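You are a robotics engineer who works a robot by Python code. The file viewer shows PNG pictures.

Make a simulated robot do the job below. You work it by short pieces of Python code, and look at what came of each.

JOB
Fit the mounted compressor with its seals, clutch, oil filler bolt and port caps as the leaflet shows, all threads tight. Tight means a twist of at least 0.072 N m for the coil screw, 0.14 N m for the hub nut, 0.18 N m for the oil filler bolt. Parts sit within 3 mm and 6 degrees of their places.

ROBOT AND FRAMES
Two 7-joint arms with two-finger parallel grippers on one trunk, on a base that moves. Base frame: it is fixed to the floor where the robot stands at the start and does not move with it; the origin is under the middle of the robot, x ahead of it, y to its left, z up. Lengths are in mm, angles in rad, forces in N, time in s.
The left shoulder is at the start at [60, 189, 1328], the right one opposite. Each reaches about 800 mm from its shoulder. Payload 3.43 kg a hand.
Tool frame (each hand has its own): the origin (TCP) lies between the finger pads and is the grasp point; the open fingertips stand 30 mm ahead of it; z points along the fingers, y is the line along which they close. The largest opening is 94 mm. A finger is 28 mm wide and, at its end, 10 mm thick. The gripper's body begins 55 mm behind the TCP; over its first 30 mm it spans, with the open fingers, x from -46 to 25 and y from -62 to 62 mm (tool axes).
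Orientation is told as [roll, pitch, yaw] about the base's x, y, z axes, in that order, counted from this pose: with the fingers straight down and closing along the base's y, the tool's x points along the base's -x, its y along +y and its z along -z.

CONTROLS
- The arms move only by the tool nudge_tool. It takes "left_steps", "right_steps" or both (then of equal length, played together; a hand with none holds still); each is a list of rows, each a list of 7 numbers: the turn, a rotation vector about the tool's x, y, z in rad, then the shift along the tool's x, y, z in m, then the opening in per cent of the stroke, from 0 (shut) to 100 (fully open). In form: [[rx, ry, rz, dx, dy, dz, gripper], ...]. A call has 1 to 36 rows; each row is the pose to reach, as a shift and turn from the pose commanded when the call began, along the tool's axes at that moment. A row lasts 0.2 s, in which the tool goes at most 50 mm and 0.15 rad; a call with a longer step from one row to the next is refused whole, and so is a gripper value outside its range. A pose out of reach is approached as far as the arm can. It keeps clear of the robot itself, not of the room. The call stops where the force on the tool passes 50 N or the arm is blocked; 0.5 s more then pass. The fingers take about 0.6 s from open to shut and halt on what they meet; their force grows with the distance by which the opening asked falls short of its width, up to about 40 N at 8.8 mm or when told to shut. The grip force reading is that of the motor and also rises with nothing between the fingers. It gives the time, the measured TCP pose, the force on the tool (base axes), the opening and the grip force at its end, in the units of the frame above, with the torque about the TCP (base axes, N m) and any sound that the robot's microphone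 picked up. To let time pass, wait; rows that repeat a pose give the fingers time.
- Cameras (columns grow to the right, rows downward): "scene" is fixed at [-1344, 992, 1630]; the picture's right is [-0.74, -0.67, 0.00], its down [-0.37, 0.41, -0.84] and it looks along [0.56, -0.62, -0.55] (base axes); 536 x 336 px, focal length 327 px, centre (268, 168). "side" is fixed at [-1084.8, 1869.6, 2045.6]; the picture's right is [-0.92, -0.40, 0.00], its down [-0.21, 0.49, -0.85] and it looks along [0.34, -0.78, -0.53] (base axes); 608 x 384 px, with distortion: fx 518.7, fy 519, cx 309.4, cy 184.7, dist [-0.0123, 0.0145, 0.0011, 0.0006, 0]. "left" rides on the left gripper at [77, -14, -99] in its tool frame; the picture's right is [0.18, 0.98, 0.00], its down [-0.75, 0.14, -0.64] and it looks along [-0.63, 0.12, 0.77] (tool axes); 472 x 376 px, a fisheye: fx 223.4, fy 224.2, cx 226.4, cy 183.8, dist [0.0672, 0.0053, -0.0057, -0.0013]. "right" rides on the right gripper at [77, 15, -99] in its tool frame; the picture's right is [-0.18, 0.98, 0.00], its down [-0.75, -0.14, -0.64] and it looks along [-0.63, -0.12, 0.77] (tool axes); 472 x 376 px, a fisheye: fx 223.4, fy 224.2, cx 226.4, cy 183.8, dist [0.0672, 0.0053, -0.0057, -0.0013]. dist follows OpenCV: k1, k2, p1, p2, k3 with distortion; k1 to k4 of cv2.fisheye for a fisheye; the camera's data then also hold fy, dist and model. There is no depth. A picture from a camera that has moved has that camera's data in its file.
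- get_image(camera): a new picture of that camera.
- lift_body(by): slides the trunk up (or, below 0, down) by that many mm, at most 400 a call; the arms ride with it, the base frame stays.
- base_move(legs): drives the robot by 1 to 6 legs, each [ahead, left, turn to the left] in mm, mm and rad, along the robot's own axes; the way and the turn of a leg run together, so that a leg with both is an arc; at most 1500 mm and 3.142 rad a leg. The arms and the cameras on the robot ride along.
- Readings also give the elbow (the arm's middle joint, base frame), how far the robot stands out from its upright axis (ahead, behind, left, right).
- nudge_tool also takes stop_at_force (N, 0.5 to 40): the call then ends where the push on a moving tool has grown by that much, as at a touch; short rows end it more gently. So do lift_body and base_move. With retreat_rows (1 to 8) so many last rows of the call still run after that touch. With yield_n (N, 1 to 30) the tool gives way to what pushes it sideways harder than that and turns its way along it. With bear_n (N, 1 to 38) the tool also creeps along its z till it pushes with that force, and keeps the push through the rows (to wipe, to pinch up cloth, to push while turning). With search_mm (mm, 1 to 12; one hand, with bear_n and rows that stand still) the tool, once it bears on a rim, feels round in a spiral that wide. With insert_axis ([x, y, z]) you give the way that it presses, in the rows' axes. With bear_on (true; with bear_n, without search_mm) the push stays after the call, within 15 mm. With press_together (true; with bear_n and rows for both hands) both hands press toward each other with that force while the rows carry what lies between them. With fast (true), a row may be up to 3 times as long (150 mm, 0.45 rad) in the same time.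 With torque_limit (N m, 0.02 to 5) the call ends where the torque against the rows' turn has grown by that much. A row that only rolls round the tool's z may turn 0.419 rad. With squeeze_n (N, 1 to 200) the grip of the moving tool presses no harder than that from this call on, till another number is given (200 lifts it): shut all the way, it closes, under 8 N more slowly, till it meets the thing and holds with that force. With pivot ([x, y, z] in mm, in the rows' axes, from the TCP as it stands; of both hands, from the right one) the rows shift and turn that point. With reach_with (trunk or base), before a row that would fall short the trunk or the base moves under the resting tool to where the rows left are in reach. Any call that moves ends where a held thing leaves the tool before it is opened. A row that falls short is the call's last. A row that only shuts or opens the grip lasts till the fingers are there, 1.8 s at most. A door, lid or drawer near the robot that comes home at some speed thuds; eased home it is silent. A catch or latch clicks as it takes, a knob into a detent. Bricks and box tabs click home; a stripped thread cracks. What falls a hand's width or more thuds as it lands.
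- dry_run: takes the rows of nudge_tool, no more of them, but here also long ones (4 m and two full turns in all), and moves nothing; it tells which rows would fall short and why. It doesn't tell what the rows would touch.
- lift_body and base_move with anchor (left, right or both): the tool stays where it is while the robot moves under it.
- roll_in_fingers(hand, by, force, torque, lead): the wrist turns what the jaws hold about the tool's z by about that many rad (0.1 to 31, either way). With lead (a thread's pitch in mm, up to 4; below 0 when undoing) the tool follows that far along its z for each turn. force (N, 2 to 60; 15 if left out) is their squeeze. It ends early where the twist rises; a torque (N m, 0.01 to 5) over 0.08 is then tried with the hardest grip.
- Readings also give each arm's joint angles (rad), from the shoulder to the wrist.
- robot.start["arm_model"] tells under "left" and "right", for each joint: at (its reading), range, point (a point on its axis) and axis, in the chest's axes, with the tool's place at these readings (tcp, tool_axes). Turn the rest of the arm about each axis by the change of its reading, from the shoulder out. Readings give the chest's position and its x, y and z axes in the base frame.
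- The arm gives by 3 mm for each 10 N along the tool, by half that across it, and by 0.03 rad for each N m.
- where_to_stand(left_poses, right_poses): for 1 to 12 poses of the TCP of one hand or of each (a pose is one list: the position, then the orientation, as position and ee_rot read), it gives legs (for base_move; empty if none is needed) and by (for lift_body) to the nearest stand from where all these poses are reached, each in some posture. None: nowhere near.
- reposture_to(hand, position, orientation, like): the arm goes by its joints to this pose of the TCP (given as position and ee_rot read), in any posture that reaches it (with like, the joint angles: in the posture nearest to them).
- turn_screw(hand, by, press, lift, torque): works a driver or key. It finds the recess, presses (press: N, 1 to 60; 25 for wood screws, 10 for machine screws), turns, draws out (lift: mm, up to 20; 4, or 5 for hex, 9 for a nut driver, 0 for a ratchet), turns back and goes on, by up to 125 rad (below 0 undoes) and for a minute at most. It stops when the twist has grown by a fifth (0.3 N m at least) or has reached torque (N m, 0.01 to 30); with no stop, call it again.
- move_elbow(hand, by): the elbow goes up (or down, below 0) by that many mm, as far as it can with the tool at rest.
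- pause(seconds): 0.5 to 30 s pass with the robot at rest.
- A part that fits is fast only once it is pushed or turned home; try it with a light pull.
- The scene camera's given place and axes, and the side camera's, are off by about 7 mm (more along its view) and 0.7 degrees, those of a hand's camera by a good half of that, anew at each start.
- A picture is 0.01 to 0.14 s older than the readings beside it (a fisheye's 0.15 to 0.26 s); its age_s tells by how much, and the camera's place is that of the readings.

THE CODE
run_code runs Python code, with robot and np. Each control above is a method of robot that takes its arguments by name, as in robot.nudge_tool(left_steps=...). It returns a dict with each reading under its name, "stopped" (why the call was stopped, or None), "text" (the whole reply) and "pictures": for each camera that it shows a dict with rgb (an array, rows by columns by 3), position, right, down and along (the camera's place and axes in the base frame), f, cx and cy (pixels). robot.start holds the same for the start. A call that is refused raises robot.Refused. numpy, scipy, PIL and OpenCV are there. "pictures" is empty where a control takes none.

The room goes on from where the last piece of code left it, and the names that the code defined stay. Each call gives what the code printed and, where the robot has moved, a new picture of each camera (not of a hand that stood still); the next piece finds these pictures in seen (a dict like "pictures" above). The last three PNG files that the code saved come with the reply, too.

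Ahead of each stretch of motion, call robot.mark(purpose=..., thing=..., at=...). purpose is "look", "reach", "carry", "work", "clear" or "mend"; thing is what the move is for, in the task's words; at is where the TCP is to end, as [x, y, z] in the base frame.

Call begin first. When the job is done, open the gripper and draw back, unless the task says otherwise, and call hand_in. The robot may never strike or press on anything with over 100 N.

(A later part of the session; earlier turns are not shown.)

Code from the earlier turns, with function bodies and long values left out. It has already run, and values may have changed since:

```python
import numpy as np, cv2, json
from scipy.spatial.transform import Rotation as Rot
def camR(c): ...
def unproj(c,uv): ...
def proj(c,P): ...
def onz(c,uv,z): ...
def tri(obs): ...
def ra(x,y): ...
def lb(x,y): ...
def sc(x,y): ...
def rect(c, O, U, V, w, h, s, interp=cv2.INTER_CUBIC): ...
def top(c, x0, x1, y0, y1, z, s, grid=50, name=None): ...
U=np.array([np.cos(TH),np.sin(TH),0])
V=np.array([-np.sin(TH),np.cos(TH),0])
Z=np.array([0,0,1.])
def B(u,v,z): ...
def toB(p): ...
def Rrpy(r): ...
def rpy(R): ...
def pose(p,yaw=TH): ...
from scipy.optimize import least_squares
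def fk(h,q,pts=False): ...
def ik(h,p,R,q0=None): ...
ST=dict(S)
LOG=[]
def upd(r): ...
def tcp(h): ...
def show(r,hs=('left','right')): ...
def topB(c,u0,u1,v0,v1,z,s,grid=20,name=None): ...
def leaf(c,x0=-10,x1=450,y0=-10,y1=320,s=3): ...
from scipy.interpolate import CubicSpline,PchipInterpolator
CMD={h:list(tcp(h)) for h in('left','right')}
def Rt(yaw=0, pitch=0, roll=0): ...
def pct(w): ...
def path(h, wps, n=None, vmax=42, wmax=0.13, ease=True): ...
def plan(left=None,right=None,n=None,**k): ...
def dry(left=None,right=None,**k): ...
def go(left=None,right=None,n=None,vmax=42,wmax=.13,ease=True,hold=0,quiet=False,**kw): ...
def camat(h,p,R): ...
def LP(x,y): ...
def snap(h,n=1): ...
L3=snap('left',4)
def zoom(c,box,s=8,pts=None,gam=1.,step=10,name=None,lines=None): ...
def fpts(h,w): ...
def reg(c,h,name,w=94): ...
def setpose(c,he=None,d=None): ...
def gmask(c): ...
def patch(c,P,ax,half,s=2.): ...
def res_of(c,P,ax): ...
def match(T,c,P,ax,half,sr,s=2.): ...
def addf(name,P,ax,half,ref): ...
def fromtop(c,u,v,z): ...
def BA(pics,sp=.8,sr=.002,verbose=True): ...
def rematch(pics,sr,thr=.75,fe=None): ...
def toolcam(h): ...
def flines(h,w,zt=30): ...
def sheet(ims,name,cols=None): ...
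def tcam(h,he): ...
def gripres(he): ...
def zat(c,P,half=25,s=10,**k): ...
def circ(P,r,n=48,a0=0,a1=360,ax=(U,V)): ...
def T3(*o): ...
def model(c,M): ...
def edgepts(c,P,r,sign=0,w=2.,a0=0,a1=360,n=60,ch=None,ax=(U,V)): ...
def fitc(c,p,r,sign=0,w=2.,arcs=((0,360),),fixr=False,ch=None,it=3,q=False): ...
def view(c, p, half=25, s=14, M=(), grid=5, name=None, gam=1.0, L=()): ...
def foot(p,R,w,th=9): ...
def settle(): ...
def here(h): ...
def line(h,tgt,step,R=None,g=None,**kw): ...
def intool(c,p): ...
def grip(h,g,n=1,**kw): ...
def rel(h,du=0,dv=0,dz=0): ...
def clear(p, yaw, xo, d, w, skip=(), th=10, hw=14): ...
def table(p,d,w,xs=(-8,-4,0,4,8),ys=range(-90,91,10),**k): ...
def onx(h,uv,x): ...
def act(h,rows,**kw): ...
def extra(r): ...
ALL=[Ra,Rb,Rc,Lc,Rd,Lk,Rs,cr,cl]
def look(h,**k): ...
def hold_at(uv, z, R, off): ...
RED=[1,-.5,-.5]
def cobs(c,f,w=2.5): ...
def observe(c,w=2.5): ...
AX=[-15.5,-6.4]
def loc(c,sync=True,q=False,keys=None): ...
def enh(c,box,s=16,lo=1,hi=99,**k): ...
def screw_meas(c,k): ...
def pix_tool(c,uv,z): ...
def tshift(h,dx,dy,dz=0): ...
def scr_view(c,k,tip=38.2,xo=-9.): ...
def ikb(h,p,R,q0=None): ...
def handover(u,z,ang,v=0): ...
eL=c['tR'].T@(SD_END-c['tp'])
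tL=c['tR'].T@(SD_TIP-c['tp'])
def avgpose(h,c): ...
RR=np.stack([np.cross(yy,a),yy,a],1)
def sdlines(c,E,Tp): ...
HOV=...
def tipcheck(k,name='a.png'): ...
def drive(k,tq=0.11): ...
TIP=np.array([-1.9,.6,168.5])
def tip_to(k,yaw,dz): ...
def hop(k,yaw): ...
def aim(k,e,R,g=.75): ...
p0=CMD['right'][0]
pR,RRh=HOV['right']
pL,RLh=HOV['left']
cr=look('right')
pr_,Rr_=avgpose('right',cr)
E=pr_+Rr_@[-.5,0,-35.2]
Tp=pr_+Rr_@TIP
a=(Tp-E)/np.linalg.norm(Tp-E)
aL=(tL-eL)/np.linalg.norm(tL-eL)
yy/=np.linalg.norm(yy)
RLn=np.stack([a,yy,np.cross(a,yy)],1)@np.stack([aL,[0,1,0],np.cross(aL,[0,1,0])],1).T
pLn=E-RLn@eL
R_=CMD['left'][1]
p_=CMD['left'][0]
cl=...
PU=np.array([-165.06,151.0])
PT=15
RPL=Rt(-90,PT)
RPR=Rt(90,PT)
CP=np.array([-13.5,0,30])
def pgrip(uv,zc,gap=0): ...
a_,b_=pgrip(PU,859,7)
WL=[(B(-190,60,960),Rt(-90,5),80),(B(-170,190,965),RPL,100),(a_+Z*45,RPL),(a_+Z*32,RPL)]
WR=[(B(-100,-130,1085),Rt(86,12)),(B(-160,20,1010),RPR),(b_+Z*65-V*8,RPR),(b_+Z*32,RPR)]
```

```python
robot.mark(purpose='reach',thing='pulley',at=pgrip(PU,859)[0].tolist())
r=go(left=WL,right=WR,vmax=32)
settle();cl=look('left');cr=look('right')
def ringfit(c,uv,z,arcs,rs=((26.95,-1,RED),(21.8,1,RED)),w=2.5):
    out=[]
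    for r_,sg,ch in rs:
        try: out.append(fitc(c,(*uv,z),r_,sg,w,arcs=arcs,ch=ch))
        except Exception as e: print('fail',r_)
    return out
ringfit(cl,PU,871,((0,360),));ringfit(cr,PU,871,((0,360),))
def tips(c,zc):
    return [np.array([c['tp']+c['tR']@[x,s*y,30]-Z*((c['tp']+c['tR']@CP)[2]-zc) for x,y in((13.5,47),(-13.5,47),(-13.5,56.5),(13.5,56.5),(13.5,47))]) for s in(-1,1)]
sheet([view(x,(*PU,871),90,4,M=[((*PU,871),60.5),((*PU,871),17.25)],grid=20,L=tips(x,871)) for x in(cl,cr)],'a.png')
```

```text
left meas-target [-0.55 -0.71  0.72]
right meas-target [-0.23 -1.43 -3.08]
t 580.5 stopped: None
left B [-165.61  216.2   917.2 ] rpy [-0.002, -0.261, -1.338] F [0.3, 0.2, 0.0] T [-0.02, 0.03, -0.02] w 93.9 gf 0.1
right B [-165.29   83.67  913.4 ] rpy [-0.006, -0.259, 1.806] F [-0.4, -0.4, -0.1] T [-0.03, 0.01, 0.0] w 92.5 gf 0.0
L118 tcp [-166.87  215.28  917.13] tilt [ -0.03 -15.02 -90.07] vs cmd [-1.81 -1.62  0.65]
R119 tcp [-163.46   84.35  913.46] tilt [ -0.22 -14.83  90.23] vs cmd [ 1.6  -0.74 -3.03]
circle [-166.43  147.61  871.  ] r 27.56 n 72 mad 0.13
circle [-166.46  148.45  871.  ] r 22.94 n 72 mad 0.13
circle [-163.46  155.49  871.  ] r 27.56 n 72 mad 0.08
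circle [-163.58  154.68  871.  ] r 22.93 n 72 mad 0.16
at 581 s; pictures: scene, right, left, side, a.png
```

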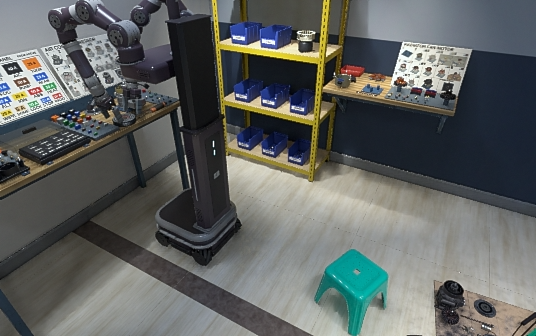

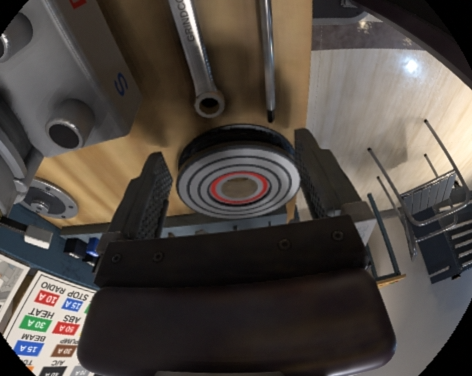

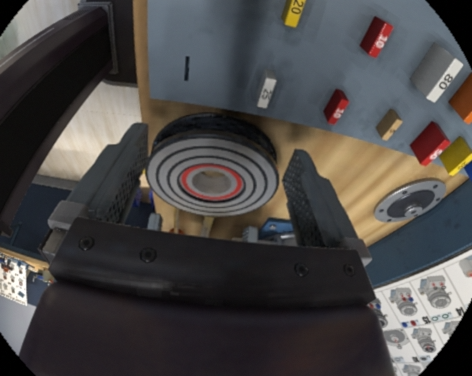

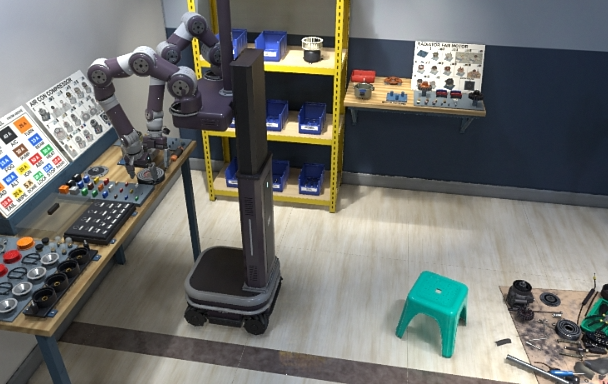

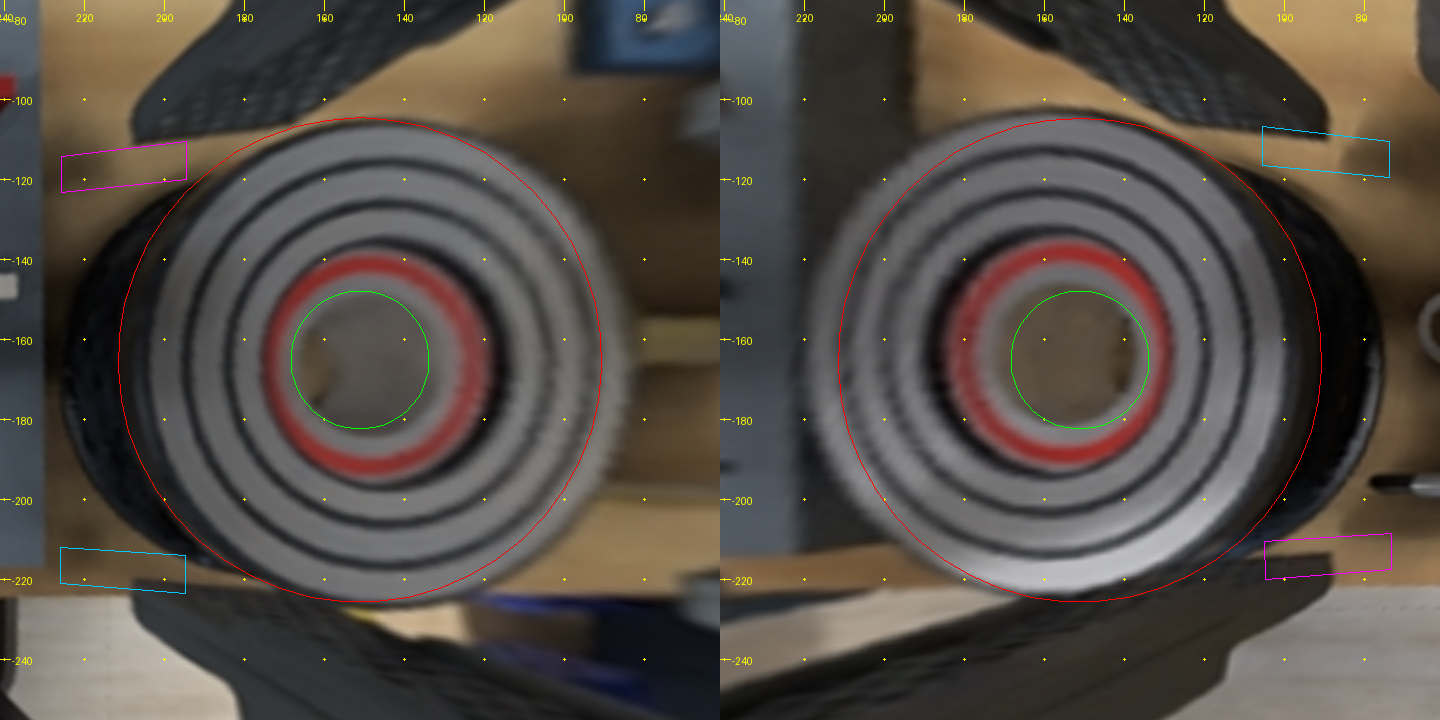

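```python
PU=np.array([-165.0,151.3])
def pm(c,du=0): return model(c,[((PU[0]+du,PU[1],z),r_) for z,r_ in((876.8,57),(873,60.5),(847.5,60.5),(860,58))])
sheet([zoom(cr,(165,112,315,228),7,gam=.45,lines=pm(cr,1.5)),zoom(cr,(165,112,315,228),7,gam=.45)],'a.png',1)
zoom(cl,(135,102,290,225),7,gam=.45,name='b.png')
```

```text
at 581 s; pictures: a.png, b.png
```

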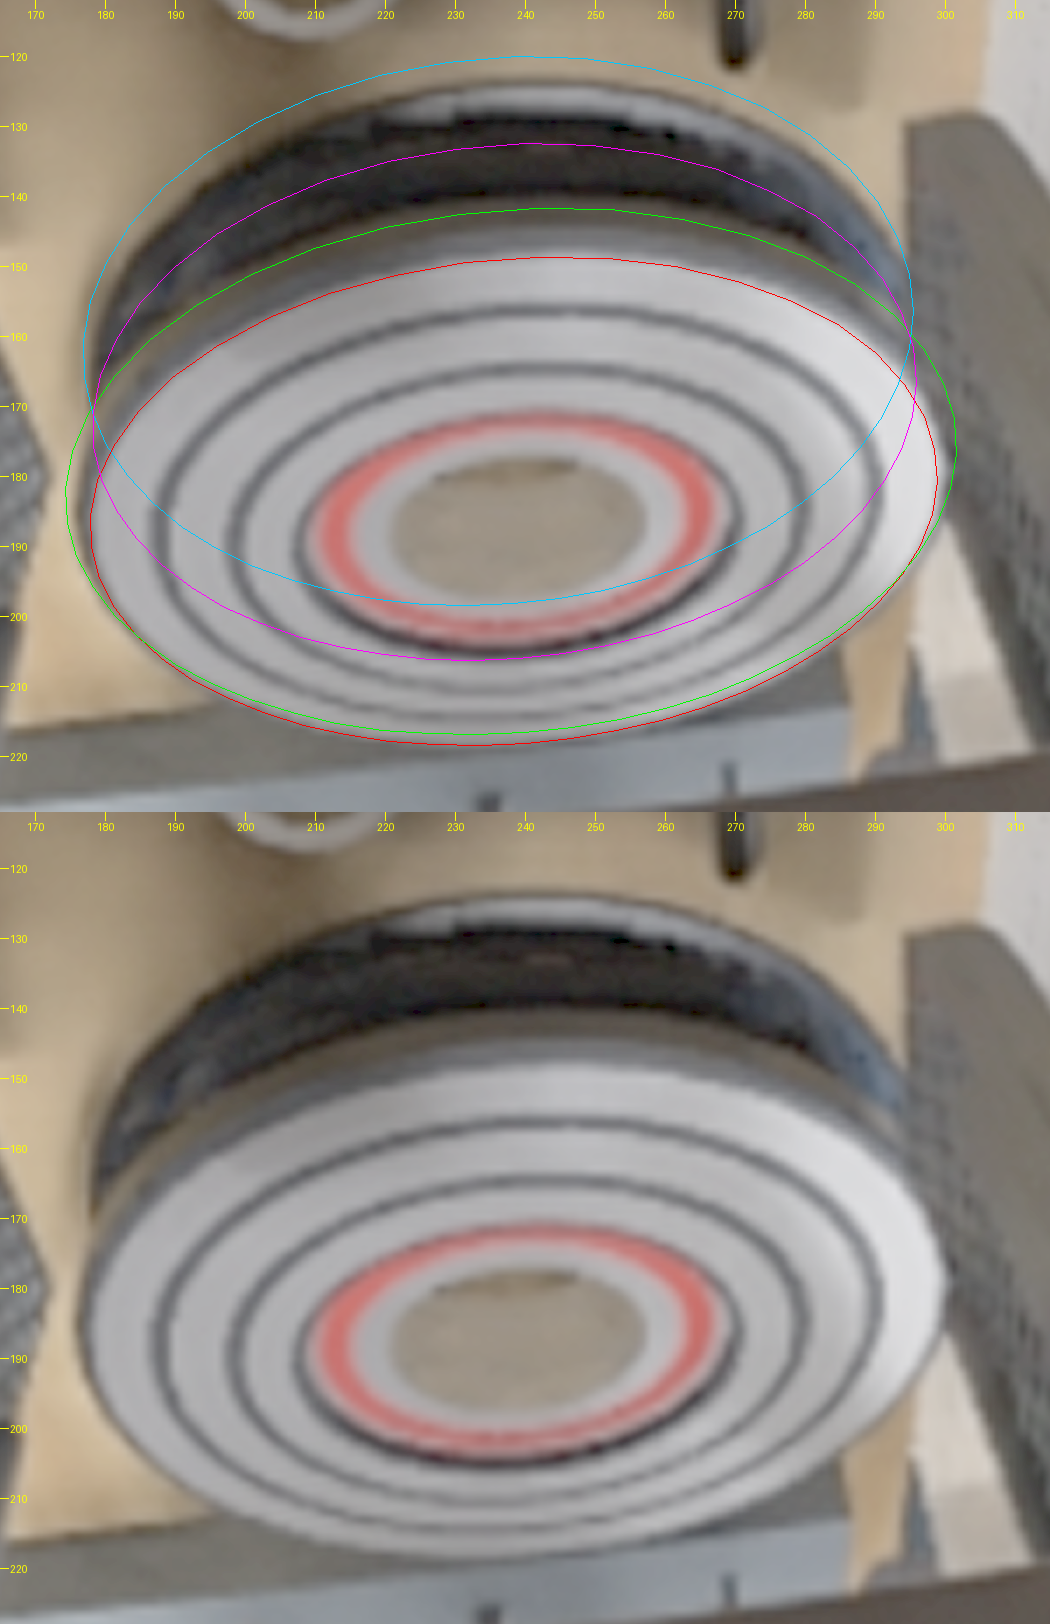

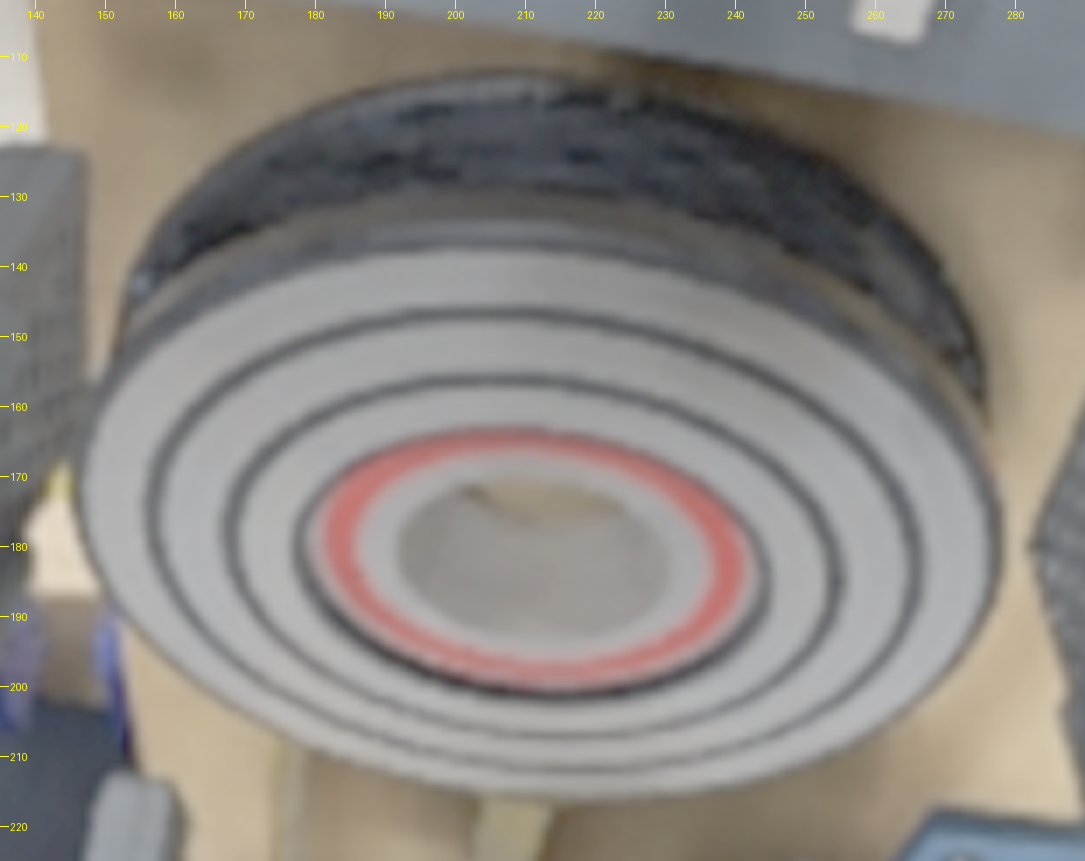

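```python
for h,x in(('left',cl),('right',cr)): CMD[h][0]=avgpose(h,x)[0]
a_,b_=pgrip(PU,861,0.5)
r=go(left=[(a_+Z*16+V*2.5,RPL,100),(a_,RPL,100)],right=[(b_+Z*16-V*2.5,RPR,100),(b_,RPR,100)],n=6,ease=False,stop_at_force=4)
def both(d,n,F=None,hold=0,**kw):
    # same world shift(s) for both hands; d: one shift or a list of shifts (rows)
    D=[np.array(d)*(i+1)/n for i in range(n)] if n else [np.array(x) for x in d]
    D=D+[D[-1]]*hold
    st={h+'_steps':[[0,0,0,*map(float,CMD[h][1].T@x/1000),100.] for x in D] for h in('left','right')}
    if F: kw.update(press_together=True,bear_n=F)
    r=upd(robot.nudge_tool(**st,**kw));LOG.append(r)
    for h in('left','right'):
        p,R=tcp(h);CMD[h][0]=p
    show(r);extra(r)
    FL,FR=np.array(r['left_ft_force']),np.array(r['right_ft_force']);print('squeeze',FL@V,FR@V,'u',FL@U,FR@U,'z sum',FL[2]+FR[2])
    return r
if not r['stopped']:
    robot.mark(purpose='work',thing='pulley',at=a_.tolist())
    r=both([0,0,0],8,F=25)
    cl=look('left',sync=False);cr=look('right',sync=False)
    sheet([zoom(cr,(130,110,340,240),5,gam=.5),zoom(cl,(110,105,320,235),5,gam=.5)],'a.png',1)
```

```text
left meas-target [ 1.07 -0.04  1.72]
right meas-target [-0.61  1.71 -1.88]
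t 582.7 stopped: None
left B [-163.93  210.66  888.2 ] rpy [-0.002, -0.263, -1.338] F [-0.2, 0.0, 0.1] T [0.01, -0.02, 0.0] w 93.9 gf 0.1
right B [-165.61   93.61  884.6 ] rpy [-0.004, -0.257, 1.806] F [-0.1, -0.5, 0.4] T [0.01, 0.01, 0.02] w 92.5 gf 0.0
t 584.5 stopped: None
left B [-165.23  206.04  888.6 ] rpy [-0.007, -0.237, -1.343] F [-11.3, 24.4, -4.2] T [0.78, 0.11, -0.32] w 94.0 gf 0.4
right B [-165.92   93.58  885.7 ] rpy [-0.006, -0.239, 1.793] F [9.9, -23.6, 4.1] T [-0.54, -0.24, -0.26] w 93.8 gf 6.5
squeeze 26.345126525986533 -25.24451379570152 u -5.383707674991351 4.20529704285391 z sum -0.10000000000000053
L120 tcp [-165.09  205.51  887.2 ] tilt [ -0.25 -13.59 -90.2 ] vs cmd [ 0.14 -0.53 -1.4 ]
R121 tcp [-165.46   92.48  883.92] tilt [ -0.29 -13.64  89.6 ] vs cmd [ 0.46 -1.1  -1.78]
at 585 s; pictures: scene, right, left, side, a.png
```

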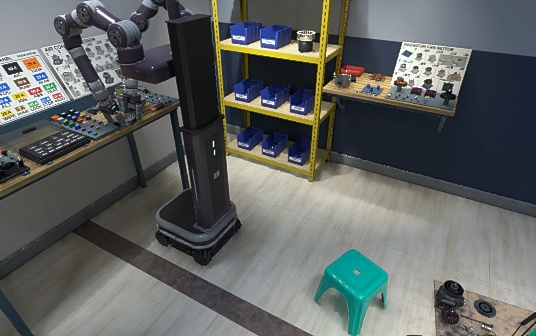

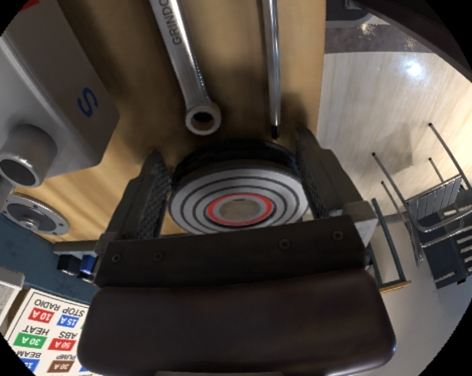

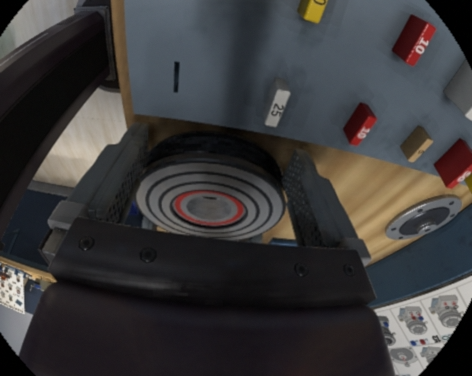

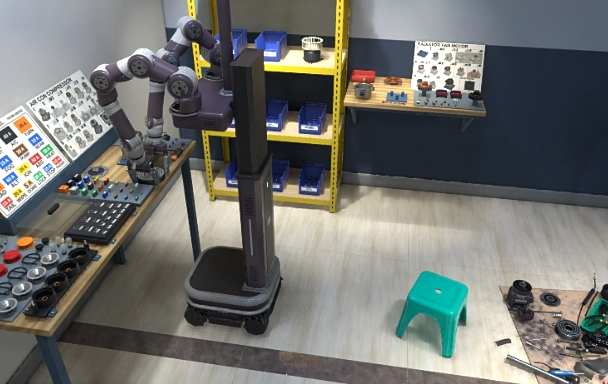

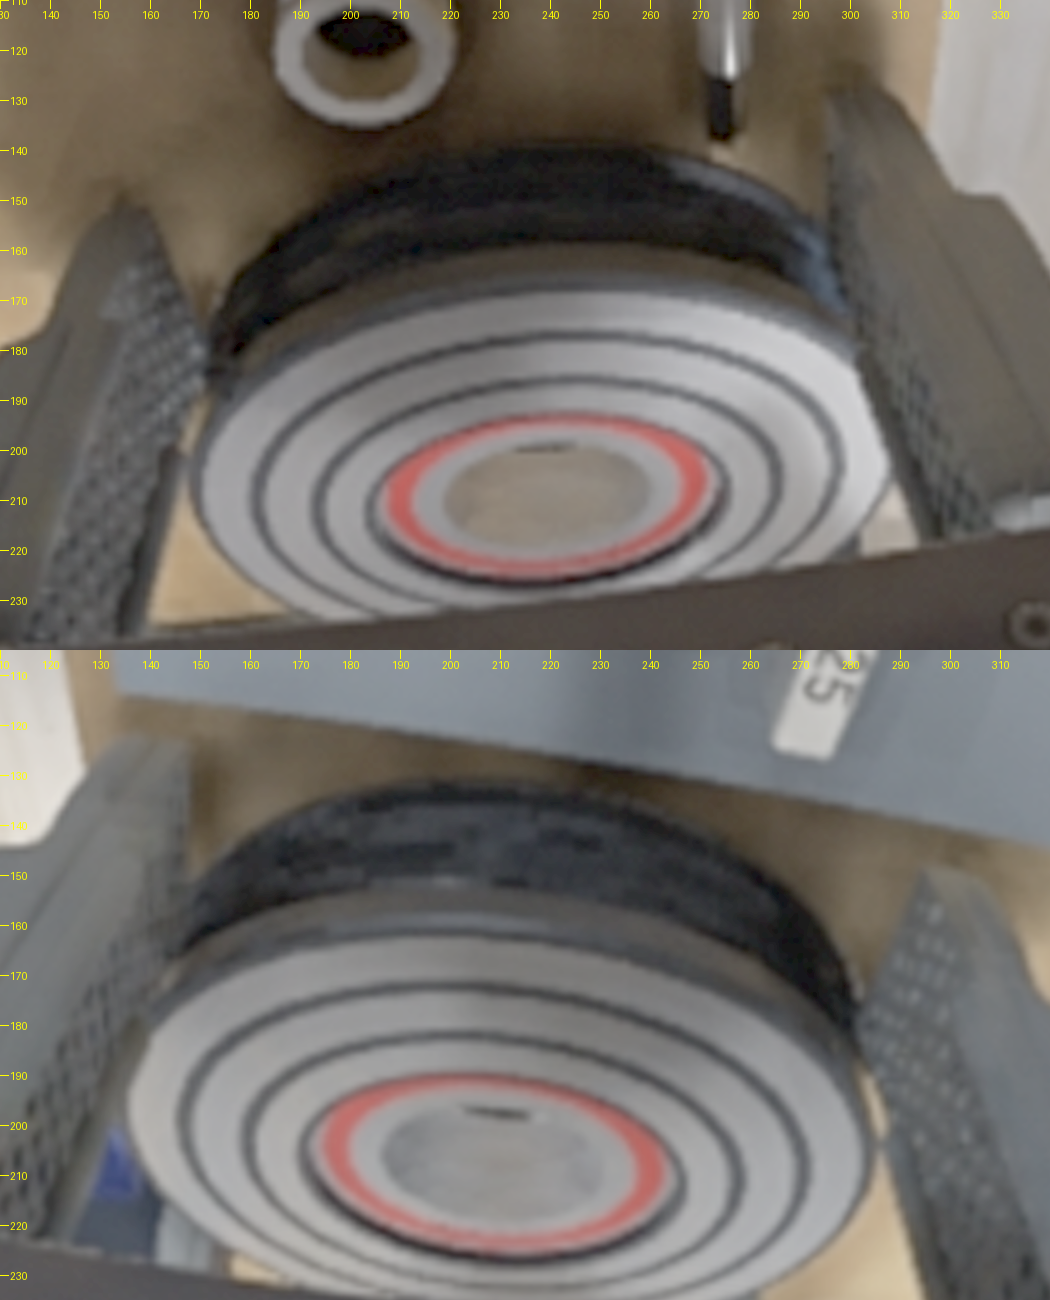

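```python
def pul_tool(c,t0):
    P=toB(c['tp']+c['tR']@t0);p,r_=fitc(c,P,26.9,-1,2.5,ch=RED,q=True);return intool(c,p),r_
P0L=intool(cl,(-165,149,873.5));P0R=intool(cr,(-165,149,873.5));P0L,rl=pul_tool(cl,P0L);P0R,rr=pul_tool(cr,P0R);print(P0L,rl,P0R,rr,toB(cl['tp']+cl['tR']@P0L),toB(cr['tp']+cr['tR']@P0R))
robot.mark(purpose='carry',thing='pulley',at=pgrip(AX,970)[0].tolist())
r=both(Z*15,6,F=28,hold=1)
cl=look('left',sync=False);cr=look('right',sync=False)
print(pul_tool(cl,P0L),pul_tool(cr,P0R))
```

```text
[-50.23  -0.14  26.23] 26.623009468505867 [-49.93   0.01  22.84] 26.42114649309652 [-165.54  150.52  873.5 ] [-164.98  146.39  873.5 ]
t 586.1 stopped: None
left B [-165.84  203.92  902.2 ] rpy [-0.01, -0.239, -1.344] F [-11.8, 26.2, -1.6] T [0.75, 0.3, -0.34] w 94.0 gf 0.2
right B [-168.54   93.38  896.7 ] rpy [0.001, -0.227, 1.791] F [11.3, -26.3, -6.3] T [-0.78, -0.27, -0.28] w 93.8 gf 6.5
squeeze 28.211873365579343 -28.194166384263003 u -5.456207584441306 4.946613174333952 z sum -7.9
L122 tcp [-166.12  206.1   902.41] tilt [ -0.57 -13.57 -90.26] vs cmd [-0.29  2.18  0.21]
R123 tcp [-166.41   93.5   895.74] tilt [  0.02 -12.99  89.32] vs cmd [ 2.13  0.12 -0.96]
(array([-47.7 ,  -0.49,  25.62]), np.float64(25.07505212395979)) (array([-51.85,  -0.49,  23.28]), np.float64(27.793742680093295))
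at 586 s; pictures: scene, right, left, side
```

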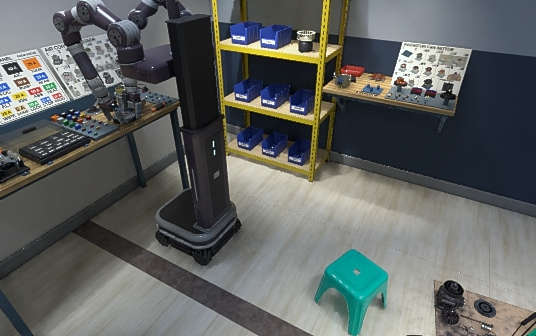

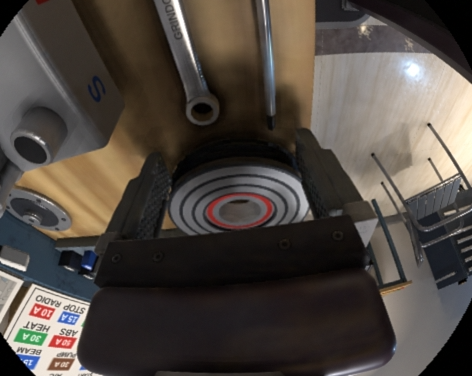

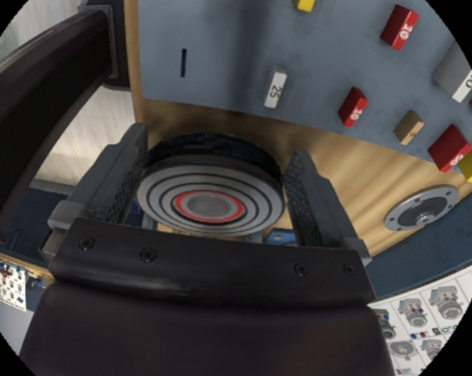

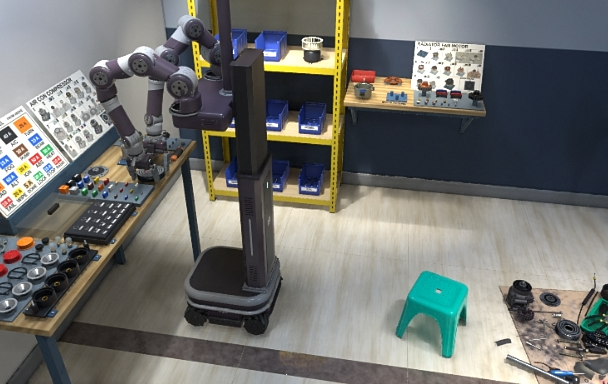

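```python
from scipy.ndimage import map_coordinates,gaussian_filter1d
def frame(n):
    e1=U-n*(U@n);e1/=np.linalg.norm(e1);return e1,np.cross(n,e1)
def linepts(c,P,n,r,w,N=72):
    ax=frame(n);t=np.linspace(0,2*np.pi,N,endpoint=False);rs=np.arange(-w,w+.01,.1)+r
    D=np.outer(np.cos(t),ax[0])+np.outer(np.sin(t),ax[1]);Q=P+D[:,None]*rs[None,:,None]
    uv=proj(c,Q.reshape(-1,3)).reshape(N,-1,2)
    if 'mask' not in c: c['mask']=gmask(c)
    pr=map_coordinates(c['rgb'].astype(float).mean(2),[uv[...,1],uv[...,0]],order=3);d=gaussian_filter1d(pr,5,axis=1,order=2,mode='nearest')
    k=d.argmax(1);pu=uv[np.arange(N),k];ok=(k>3)&(k<len(rs)-4)&(d.max(1)>.35*np.median(d.max(1)))
    edge=np.interp(pu[:,0],*({'right':([108,350],[234,209]),'left':([75,200,360],[213,230,240])}[c['h']]))
    ok&=pu[:,1]<edge+4
    return pu[ok]
PR=[39.2,48.8]
def pfit(c,P,n=Z,level=False,w=4.):
    P=np.array(P,float);n=np.array(n,float);R_=list(PR)
    for it in range(4):
        O=[linepts(c,P,n,r_,w if it<2 else 2.2) for r_ in R_];DD=[unproj(c,o) for o in O]
        def f(x):
            PP=P+x[:3];nn=n+x[3]*U+x[4]*V;nn/=np.linalg.norm(nn);rr=R_
            if level: PP=P+[x[0],x[1],0];nn=Z;rr=x[3:5]+R_
            out=[]
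            for D,r_ in zip(DD,rr):
                Q=c['position']+D*(((PP-c['position'])@nn)/(D@nn))[:,None];out.append(np.linalg.norm(Q-PP,axis=1)-r_)
            return np.concatenate(out+[x[:3]*.01])
        s=least_squares(f,np.zeros(5),loss='cauchy',f_scale=.25,x_scale=[1,1,1,.02,.02]);x=s.x
        if level: P=P+[x[0],x[1],0];R_=list(x[3:5]+R_)
        else: P=P+x[:3];n=n+x[3]*U+x[4]*V;n/=np.linalg.norm(n)
    print(c['name'],'centre',toB(P),'tilt(u,v) deg',np.degrees([n@U,n@V]),'n',[len(o) for o in O],'mad %.2f'%np.median(abs(s.fun)),np.round(R_,2) if level else '')
    return P,n,R_
N_={x['name']:x for x in ALL}
o=[pfit(N_[k],B(-165,v,876.8),level=True)[2] for k,v in(('L118',151),('R119',151),('L120',149),('R121',149))]
o.append(pfit(L3,B(-165,151,876.8),level=True)[2])
PR=list(np.mean(o[:4],0))
for k,v in(('L118',151),('R119',151),('L120',149),('R121',149)): pfit(N_[k],B(-165,v,876.8))
PL,nL,_=pfit(cl,B(-166,149,890));PRr,nR,_=pfit(cr,B(-166,149,890))
```

```text
L118 centre [-166.69  152.22  876.8 ] tilt(u,v) deg [0. 0.] n [67, 64] mad 0.10 [38.08 48.02]
R119 centre [-163.93  150.48  876.8 ] tilt(u,v) deg [0. 0.] n [61, 57] mad 0.10 [38.11 48.04]
L120 centre [-165.68  152.16  876.8 ] tilt(u,v) deg [0. 0.] n [62, 60] mad 0.10 [37.7  47.49]
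R121 centre [-165.21  144.72  876.8 ] tilt(u,v) deg [0. 0.] n [50, 48] mad 0.10 [37.49 47.19]
L3 centre [-165.35  150.97  876.8 ] tilt(u,v) deg [0. 0.] n [64, 56] mad 0.08 [38.22 48.15]
L118 centre [-166.73  153.12  877.41] tilt(u,v) deg [0.05 0.13] n [67, 66] mad 0.10 
R119 centre [-164.04  149.21  877.65] tilt(u,v) deg [-0.03 -0.01] n [61, 57] mad 0.11 
L120 centre [-165.59  151.42  876.39] tilt(u,v) deg [0.1  0.06] n [62, 60] mad 0.10 
R121 centre [-165.07  146.31  875.92] tilt(u,v) deg [-0.04  0.01] n [50, 47] mad 0.10 
L122 centre [-166.87  151.37  889.61] tilt(u,v) deg [ 0.4  -3.19] n [58, 56] mad 0.10 
R123 centre [-165.89  146.19  889.36] tilt(u,v) deg [ 0.16 -3.46] n [46, 44] mad 0.10
at 586 s; pictures: none, as the robot has not moved
```

```python
PR=[38.3,48.3]
def both(d,n,F=None,hold=0,diff=0.,**kw):
    # same world shift for both hands; diff: extra rise of the right hand against the left
    D=[np.array(d)*(i+1)/n for i in range(n)] if n else [np.array(x) for x in d]
    k=min(len(D),4);ex=[diff*min(1,(i+1)/k) for i in range(len(D))]
    D=D+[D[-1]]*hold;ex=ex+[ex[-1]]*hold
    st={h+'_steps':[[0,0,0,*map(float,CMD[h][1].T@(x+Z*sg*e/2)/1000),100.] for x,e in zip(D,ex)] for h,sg in(('left',-1),('right',1))}
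    if F: kw.update(press_together=True,bear_n=F)
    r=upd(robot.nudge_tool(**st,**kw));LOG.append(r)
    for h in('left','right'): CMD[h][0]=tcp(h)[0]
    show(r);extra(r)
    FL,FR=np.array(r['left_ft_force']),np.array(r['right_ft_force']);print('squeeze %.1f %.1f  sum u %.1f v %.1f z %.1f'%(FL@V,FR@V,(FL+FR)@U,(FL+FR)@V,FL[2]+FR[2]))
    return r
def curve(pts,step):
    P=np.vstack([np.zeros(3),pts]);s=np.r_[0,np.cumsum(np.linalg.norm(np.diff(P,axis=0),axis=1))];f=PchipInterpolator(s,P);n=int(np.ceil(s[-1]/step))+3
    w=np.ones(n);w[:2]=[.35,.7];w[-3:]=[.7,.45,.2];return f(np.cumsum(w)/w.sum()*s[-1])
PC=(PL+PRr)/2;TL={h:x['tR'].T@(P-x['tp']) for h,x,P in(('left',cl,PL),('right',cr,PRr))}
dv=B(*AX,0)-PC*[1,1,0]
D=curve([Z*90,dv*.12+Z*150,dv*.45+Z*168,dv*.85+Z*168,dv+Z*164],18);print(len(D))
r=both(D,0,F=28,diff=3.0,hold=1)
def pul(q=False):
    global cl,cr
    cl=look('left',sync=False,q=True);cr=look('right',sync=False,q=True);loc(cl,sync=False);loc(cr,sync=False);out=[]
    for h,x in(('left',cl),('right',cr)):
        P,n,_=pfit(x,x['tp']+x['tR']@TL[h]);TL[h]=x['tR'].T@(P-x['tp']);out.append((P,n))
    P=(out[0][0]+out[1][0])/2;n=out[0][1]+out[1][1];n/=np.linalg.norm(n)
    print('bore bottom - axis',toB(P-n*29.8)-[*AX,0]);return P,n
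settle();PC,nC=pul()
```

```text
23
t 591.3 stopped: None
left B [ -15.45   52.46 1061.2 ] rpy [-0.006, -0.24, -1.336] F [-6.3, 23.0, -4.2] T [0.68, 0.19, -0.07] w 94.0 gf 0.0
right B [ -15.69  -60.31 1063.7 ] rpy [0.0, -0.243, 1.801] F [6.5, -23.0, -3.3] T [-0.64, -0.18, -0.06] w 93.8 gf 6.2
squeeze 23.8 -23.9  sum u 0.2 v -0.0 z -7.5
loc ['portL', 'psL', 'spring'] d [ 1.86  1.01 -0.47] px 0.14 tcp [ -14.19   51.71 1062.19]
loc ['portR', 'psR'] d [-0.19 -1.35 -0.57] px 0.07 tcp [ -14.7   -61.32 1062.79]
L124 centre [ -14.28   -3.39 1052.1 ] tilt(u,v) deg [-0.05  3.14] n [62, 55] mad 0.09 
R125 centre [ -13.05  -13.12 1057.29] tilt(u,v) deg [-2.75  3.63] n [46, 43] mad 0.43 
bore bottom - axis [   2.56   -3.62 1024.95]
at 592 s; pictures: scene, right, left, side
```

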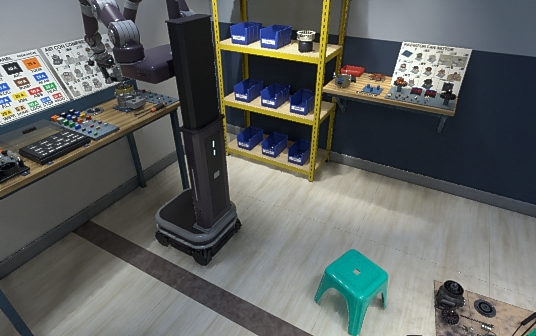

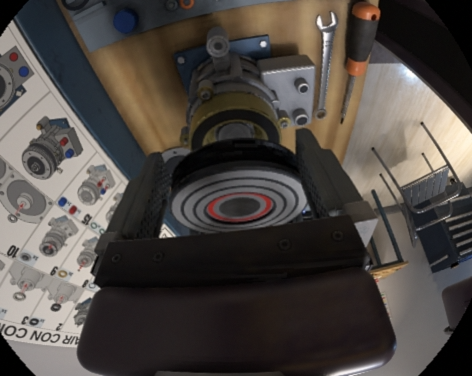

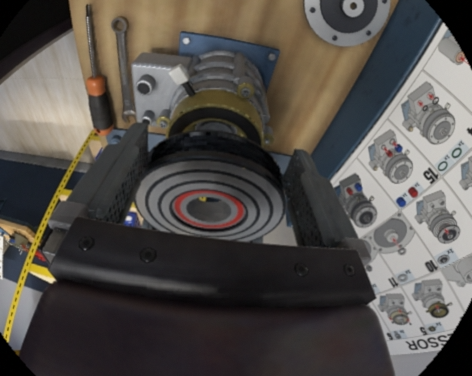

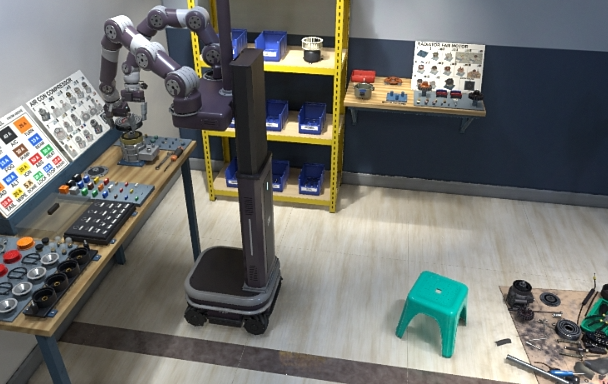

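```python
def pul(n0=None):
    global cl,cr,nC
    cl=look('left',sync=False,q=True);cr=look('right',sync=False,q=True);loc(cl,sync=False);loc(cr,sync=False);out=[]
    n0=nC if n0 is None else n0
    for h,x in(('left',cl),('right',cr)):
        P,n,_=pfit(x,x['tp']+x['tR']@TL[h],n0);n0=n;out.append((P,n))
    P=(out[0][0]+out[1][0])/2;n=out[0][1]+out[1][1];n/=np.linalg.norm(n);nC=n
    print('bore bottom - axis',toB(P-n*29.8)-[*AX,0]);return P,n
TL['right']=N_['R123']['tR'].T@(PRr-N_['R123']['tp'])
PC,nC=pul(Z+V*.055)
e=toB(PC-Z*15)-[*AX,0];print(e)
r=both(-e[0]*.7*U-e[1]*.7*V-Z*30,6,F=28,diff=-3.2,hold=2)
settle();PC,nC=pul(Z)
```

```text
loc ['portL', 'psL', 'spring'] d [ 1.86  1.04 -0.44] px 0.14 tcp [ -14.19   51.73 1062.22]
loc ['portR', 'psR', 'spring'] d [-0.15 -1.41 -0.43] px 0.08 tcp [ -14.65  -61.38 1062.92]
L126 centre [ -14.27   -3.35 1052.13] tilt(u,v) deg [-0.03  3.17] n [62, 54] mad 0.10 
R127 centre [ -12.95  -13.92 1057.86] tilt(u,v) deg [-2.75  3.87] n [46, 43] mad 0.40 
bore bottom - axis [   2.61   -4.06 1025.26]
[   1.89   -2.23 1040.  ]
t 593.5 stopped: None
left B [ -14.39   53.44 1034.3 ] rpy [-0.003, -0.235, -1.335] F [-5.9, 27.3, -2.9] T [0.75, 0.23, -0.01] w 94.0 gf 0.8
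right B [ -14.76  -57.24 1032.4 ] rpy [-0.001, -0.235, 1.801] F [7.3, -27.1, -5.2] T [-0.81, -0.22, -0.02] w 93.8 gf 5.9
squeeze 27.9 -28.1  sum u 1.4 v -0.1 z -8.1
loc ['portL', 'psL'] d [ 0.79 -0.17  0.29] px 0.10 tcp [ -15.26   53.24 1034.5 ]
loc ['portR', 'psR'] d [-0.9  -1.29 -0.35] px 0.04 tcp [ -15.75  -59.64 1032.03]
L128 centre [ -15.22   -2.58 1022.25] tilt(u,v) deg [-0.05 -0.1 ] n [64, 58] mad 0.10 
R129 centre [ -15.74   -3.82 1021.82] tilt(u,v) deg [-0.14  0.01] n [51, 48] mad 0.10 
bore bottom - axis [  0.07   3.22 992.23]
at 594 s; pictures: scene, right, left, side
```

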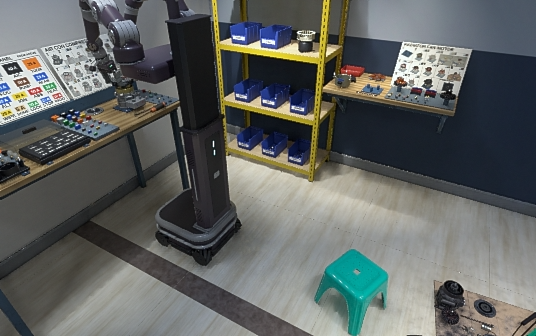

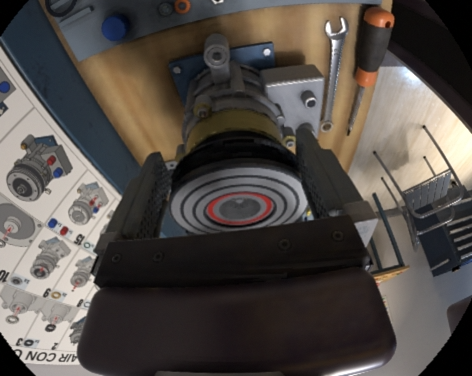

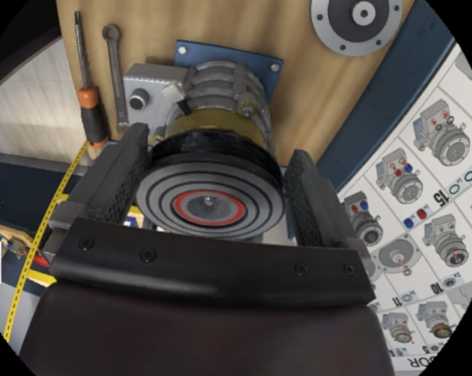

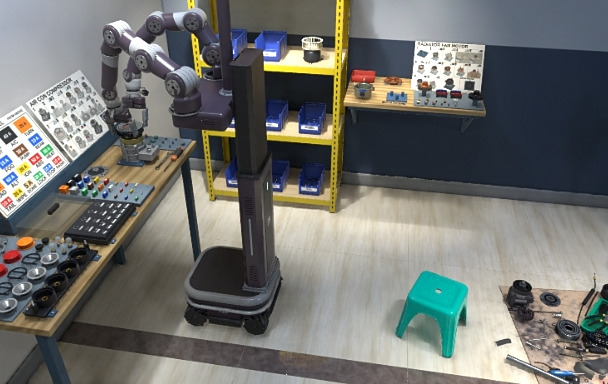

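```python
r=both(-V*3.0-Z*4,3,F=28,hold=2)
settle();PC,nC=pul()
M=[((*AX,1011),3.8)]
def bore(x): return [proj(x,circ(PC-nC*3.3,17.25))]+model(x,M)
sheet([zat(x,PC-Z*5,28,12,gam=.7,lines=bore(x)) for x in(cl,cr)],'a.png')
```

```text
t 595.2 stopped: None
left B [ -16.7    50.19 1030.4 ] rpy [-0.003, -0.235, -1.335] F [-7.2, 26.6, -3.3] T [0.75, 0.23, -0.04] w 94.0 gf 0.5
right B [ -16.92  -61.56 1027.2 ] rpy [-0.001, -0.235, 1.803] F [7.3, -27.0, -3.7] T [-0.77, -0.23, 0.0] w 93.8 gf 6.3
squeeze 27.5 -28.0  sum u 0.0 v -0.4 z -7.0
loc ['portL', 'psL'] d [ 0.63  1.01 -0.52] px 0.04 tcp [ -15.6    50.46 1030.51]
loc ['portR', 'psR'] d [-0.34 -0.43 -0.19] px 0.13 tcp [ -16.11  -63.09 1027.21]
L130 centre [ -15.63   -5.43 1018.26] tilt(u,v) deg [-0.02 -0.09] n [65, 56] mad 0.10 
R131 centre [ -16.15   -7.5  1017.14] tilt(u,v) deg [-0.07  0.01] n [51, 48] mad 0.10 
bore bottom - axis [ -0.37  -0.04 987.9 ]
at 596 s; pictures: scene, right, left, side, a.png
```

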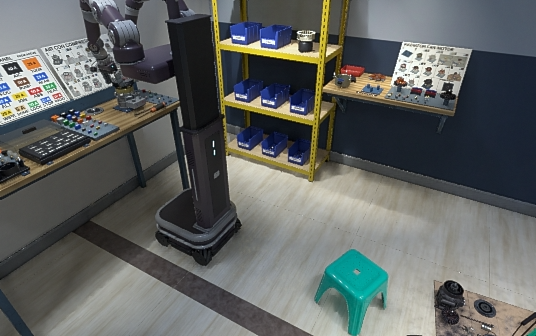

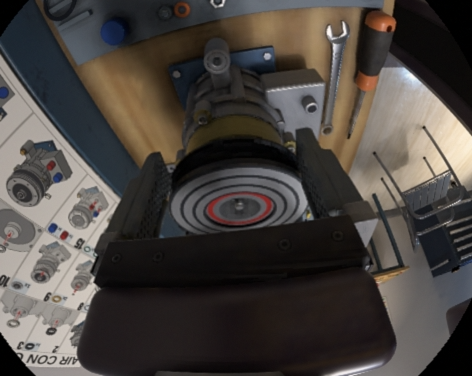

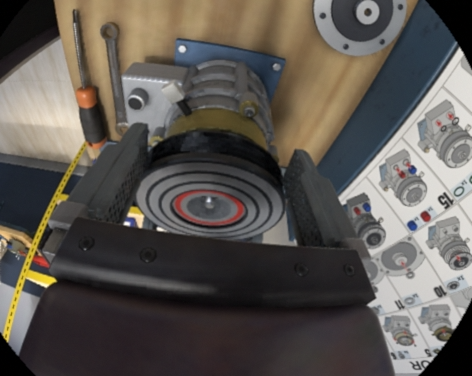

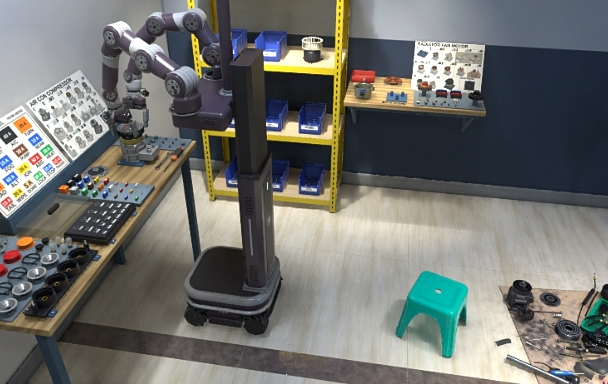

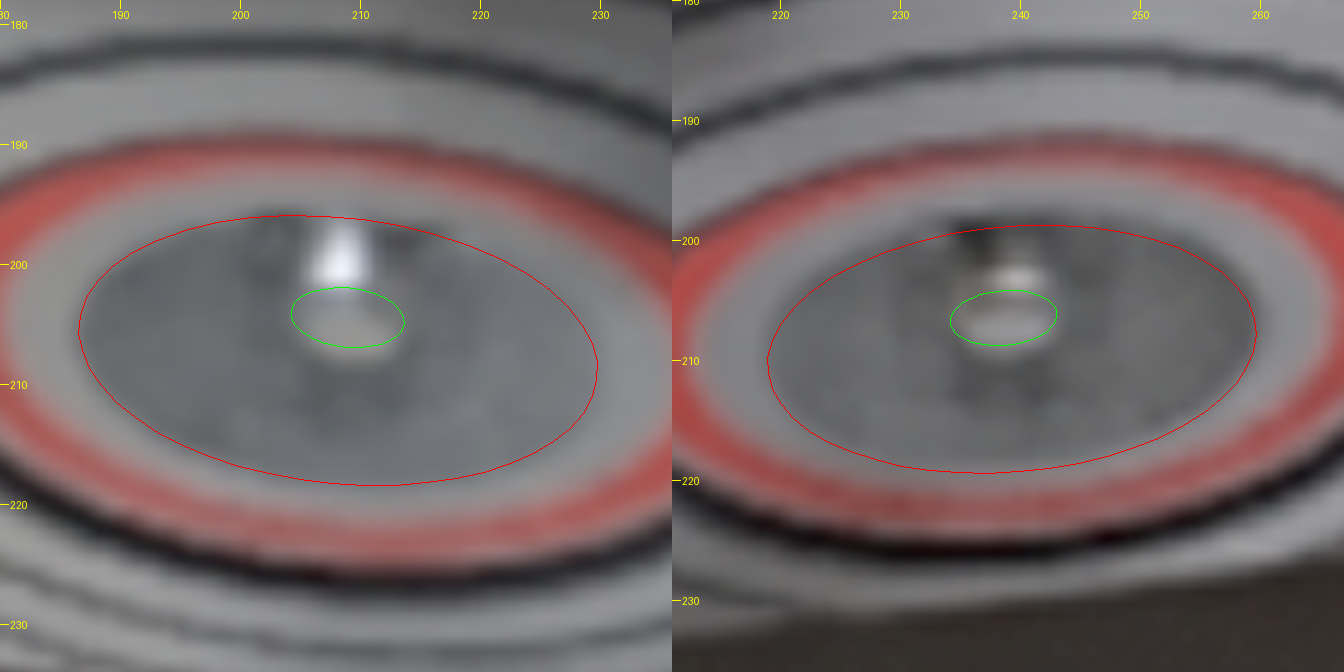

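```python
o=[]
for h,x,uv in(('left',cl,(209.3,205.7)),('right',cr,(239,207.3))):
    P,n,_=pfit(x,x['tp']+x['tR']@TL[h],nC);y=dict(x);y['position']=x['position']-P;o.append((y,uv))
p,e_=tri(o);print('stud - pulley centre',p@U,p@V,p[2],e_)
robot.mark(purpose='work',thing='pulley',at=(CMD['left'][0]-Z*32).tolist())
r=both([U*.3-Z*.5,U*.3-Z*2,U*.3-Z*3.5,U*.3-Z*5],0,F=28,hold=2)
PC,nC=pul()
```

```text
L130 centre [ -15.63   -5.41 1018.26] tilt(u,v) deg [-0.02 -0.09] n [65, 56] mad 0.10 
R131 centre [ -16.15   -7.5  1017.14] tilt(u,v) deg [-0.07  0.02] n [51, 48] mad 0.10 
stud - pulley centre 0.3620340188774231 0.7638475340477116 -5.151572209014757 [0.01, 0.01]
t 597.1 stopped: None
left B [ -15.52   50.42 1025.3 ] rpy [-0.003, -0.235, -1.335] F [-6.7, 28.3, -2.9] T [0.75, 0.21, -0.02] w 94.0 gf 0.3
right B [ -16.48  -61.46 1024.6 ] rpy [-0.001, -0.235, 1.801] F [6.2, -28.1, -5.7] T [-0.81, -0.22, 0.02] w 93.8 gf 6.7
squeeze 29.1 -28.8  sum u -0.4 v 0.3 z -8.6
loc: too few ['psL']
loc ['portR', 'psR'] d [-0.26 -0.32 -0.19] px 0.13 tcp [ -15.54  -63.16 1023.44]
L132 centre [ -16.07   -4.7  1013.64] tilt(u,v) deg [0.06 0.35] n [64, 58] mad 0.10 
R133 centre [ -15.41   -7.2  1013.11] tilt(u,v) deg [-0.1   0.16] n [51, 48] mad 0.11 
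bore bottom - axis [ -0.23   0.32 983.57]
at 597 s; pictures: scene, right, left, side
```

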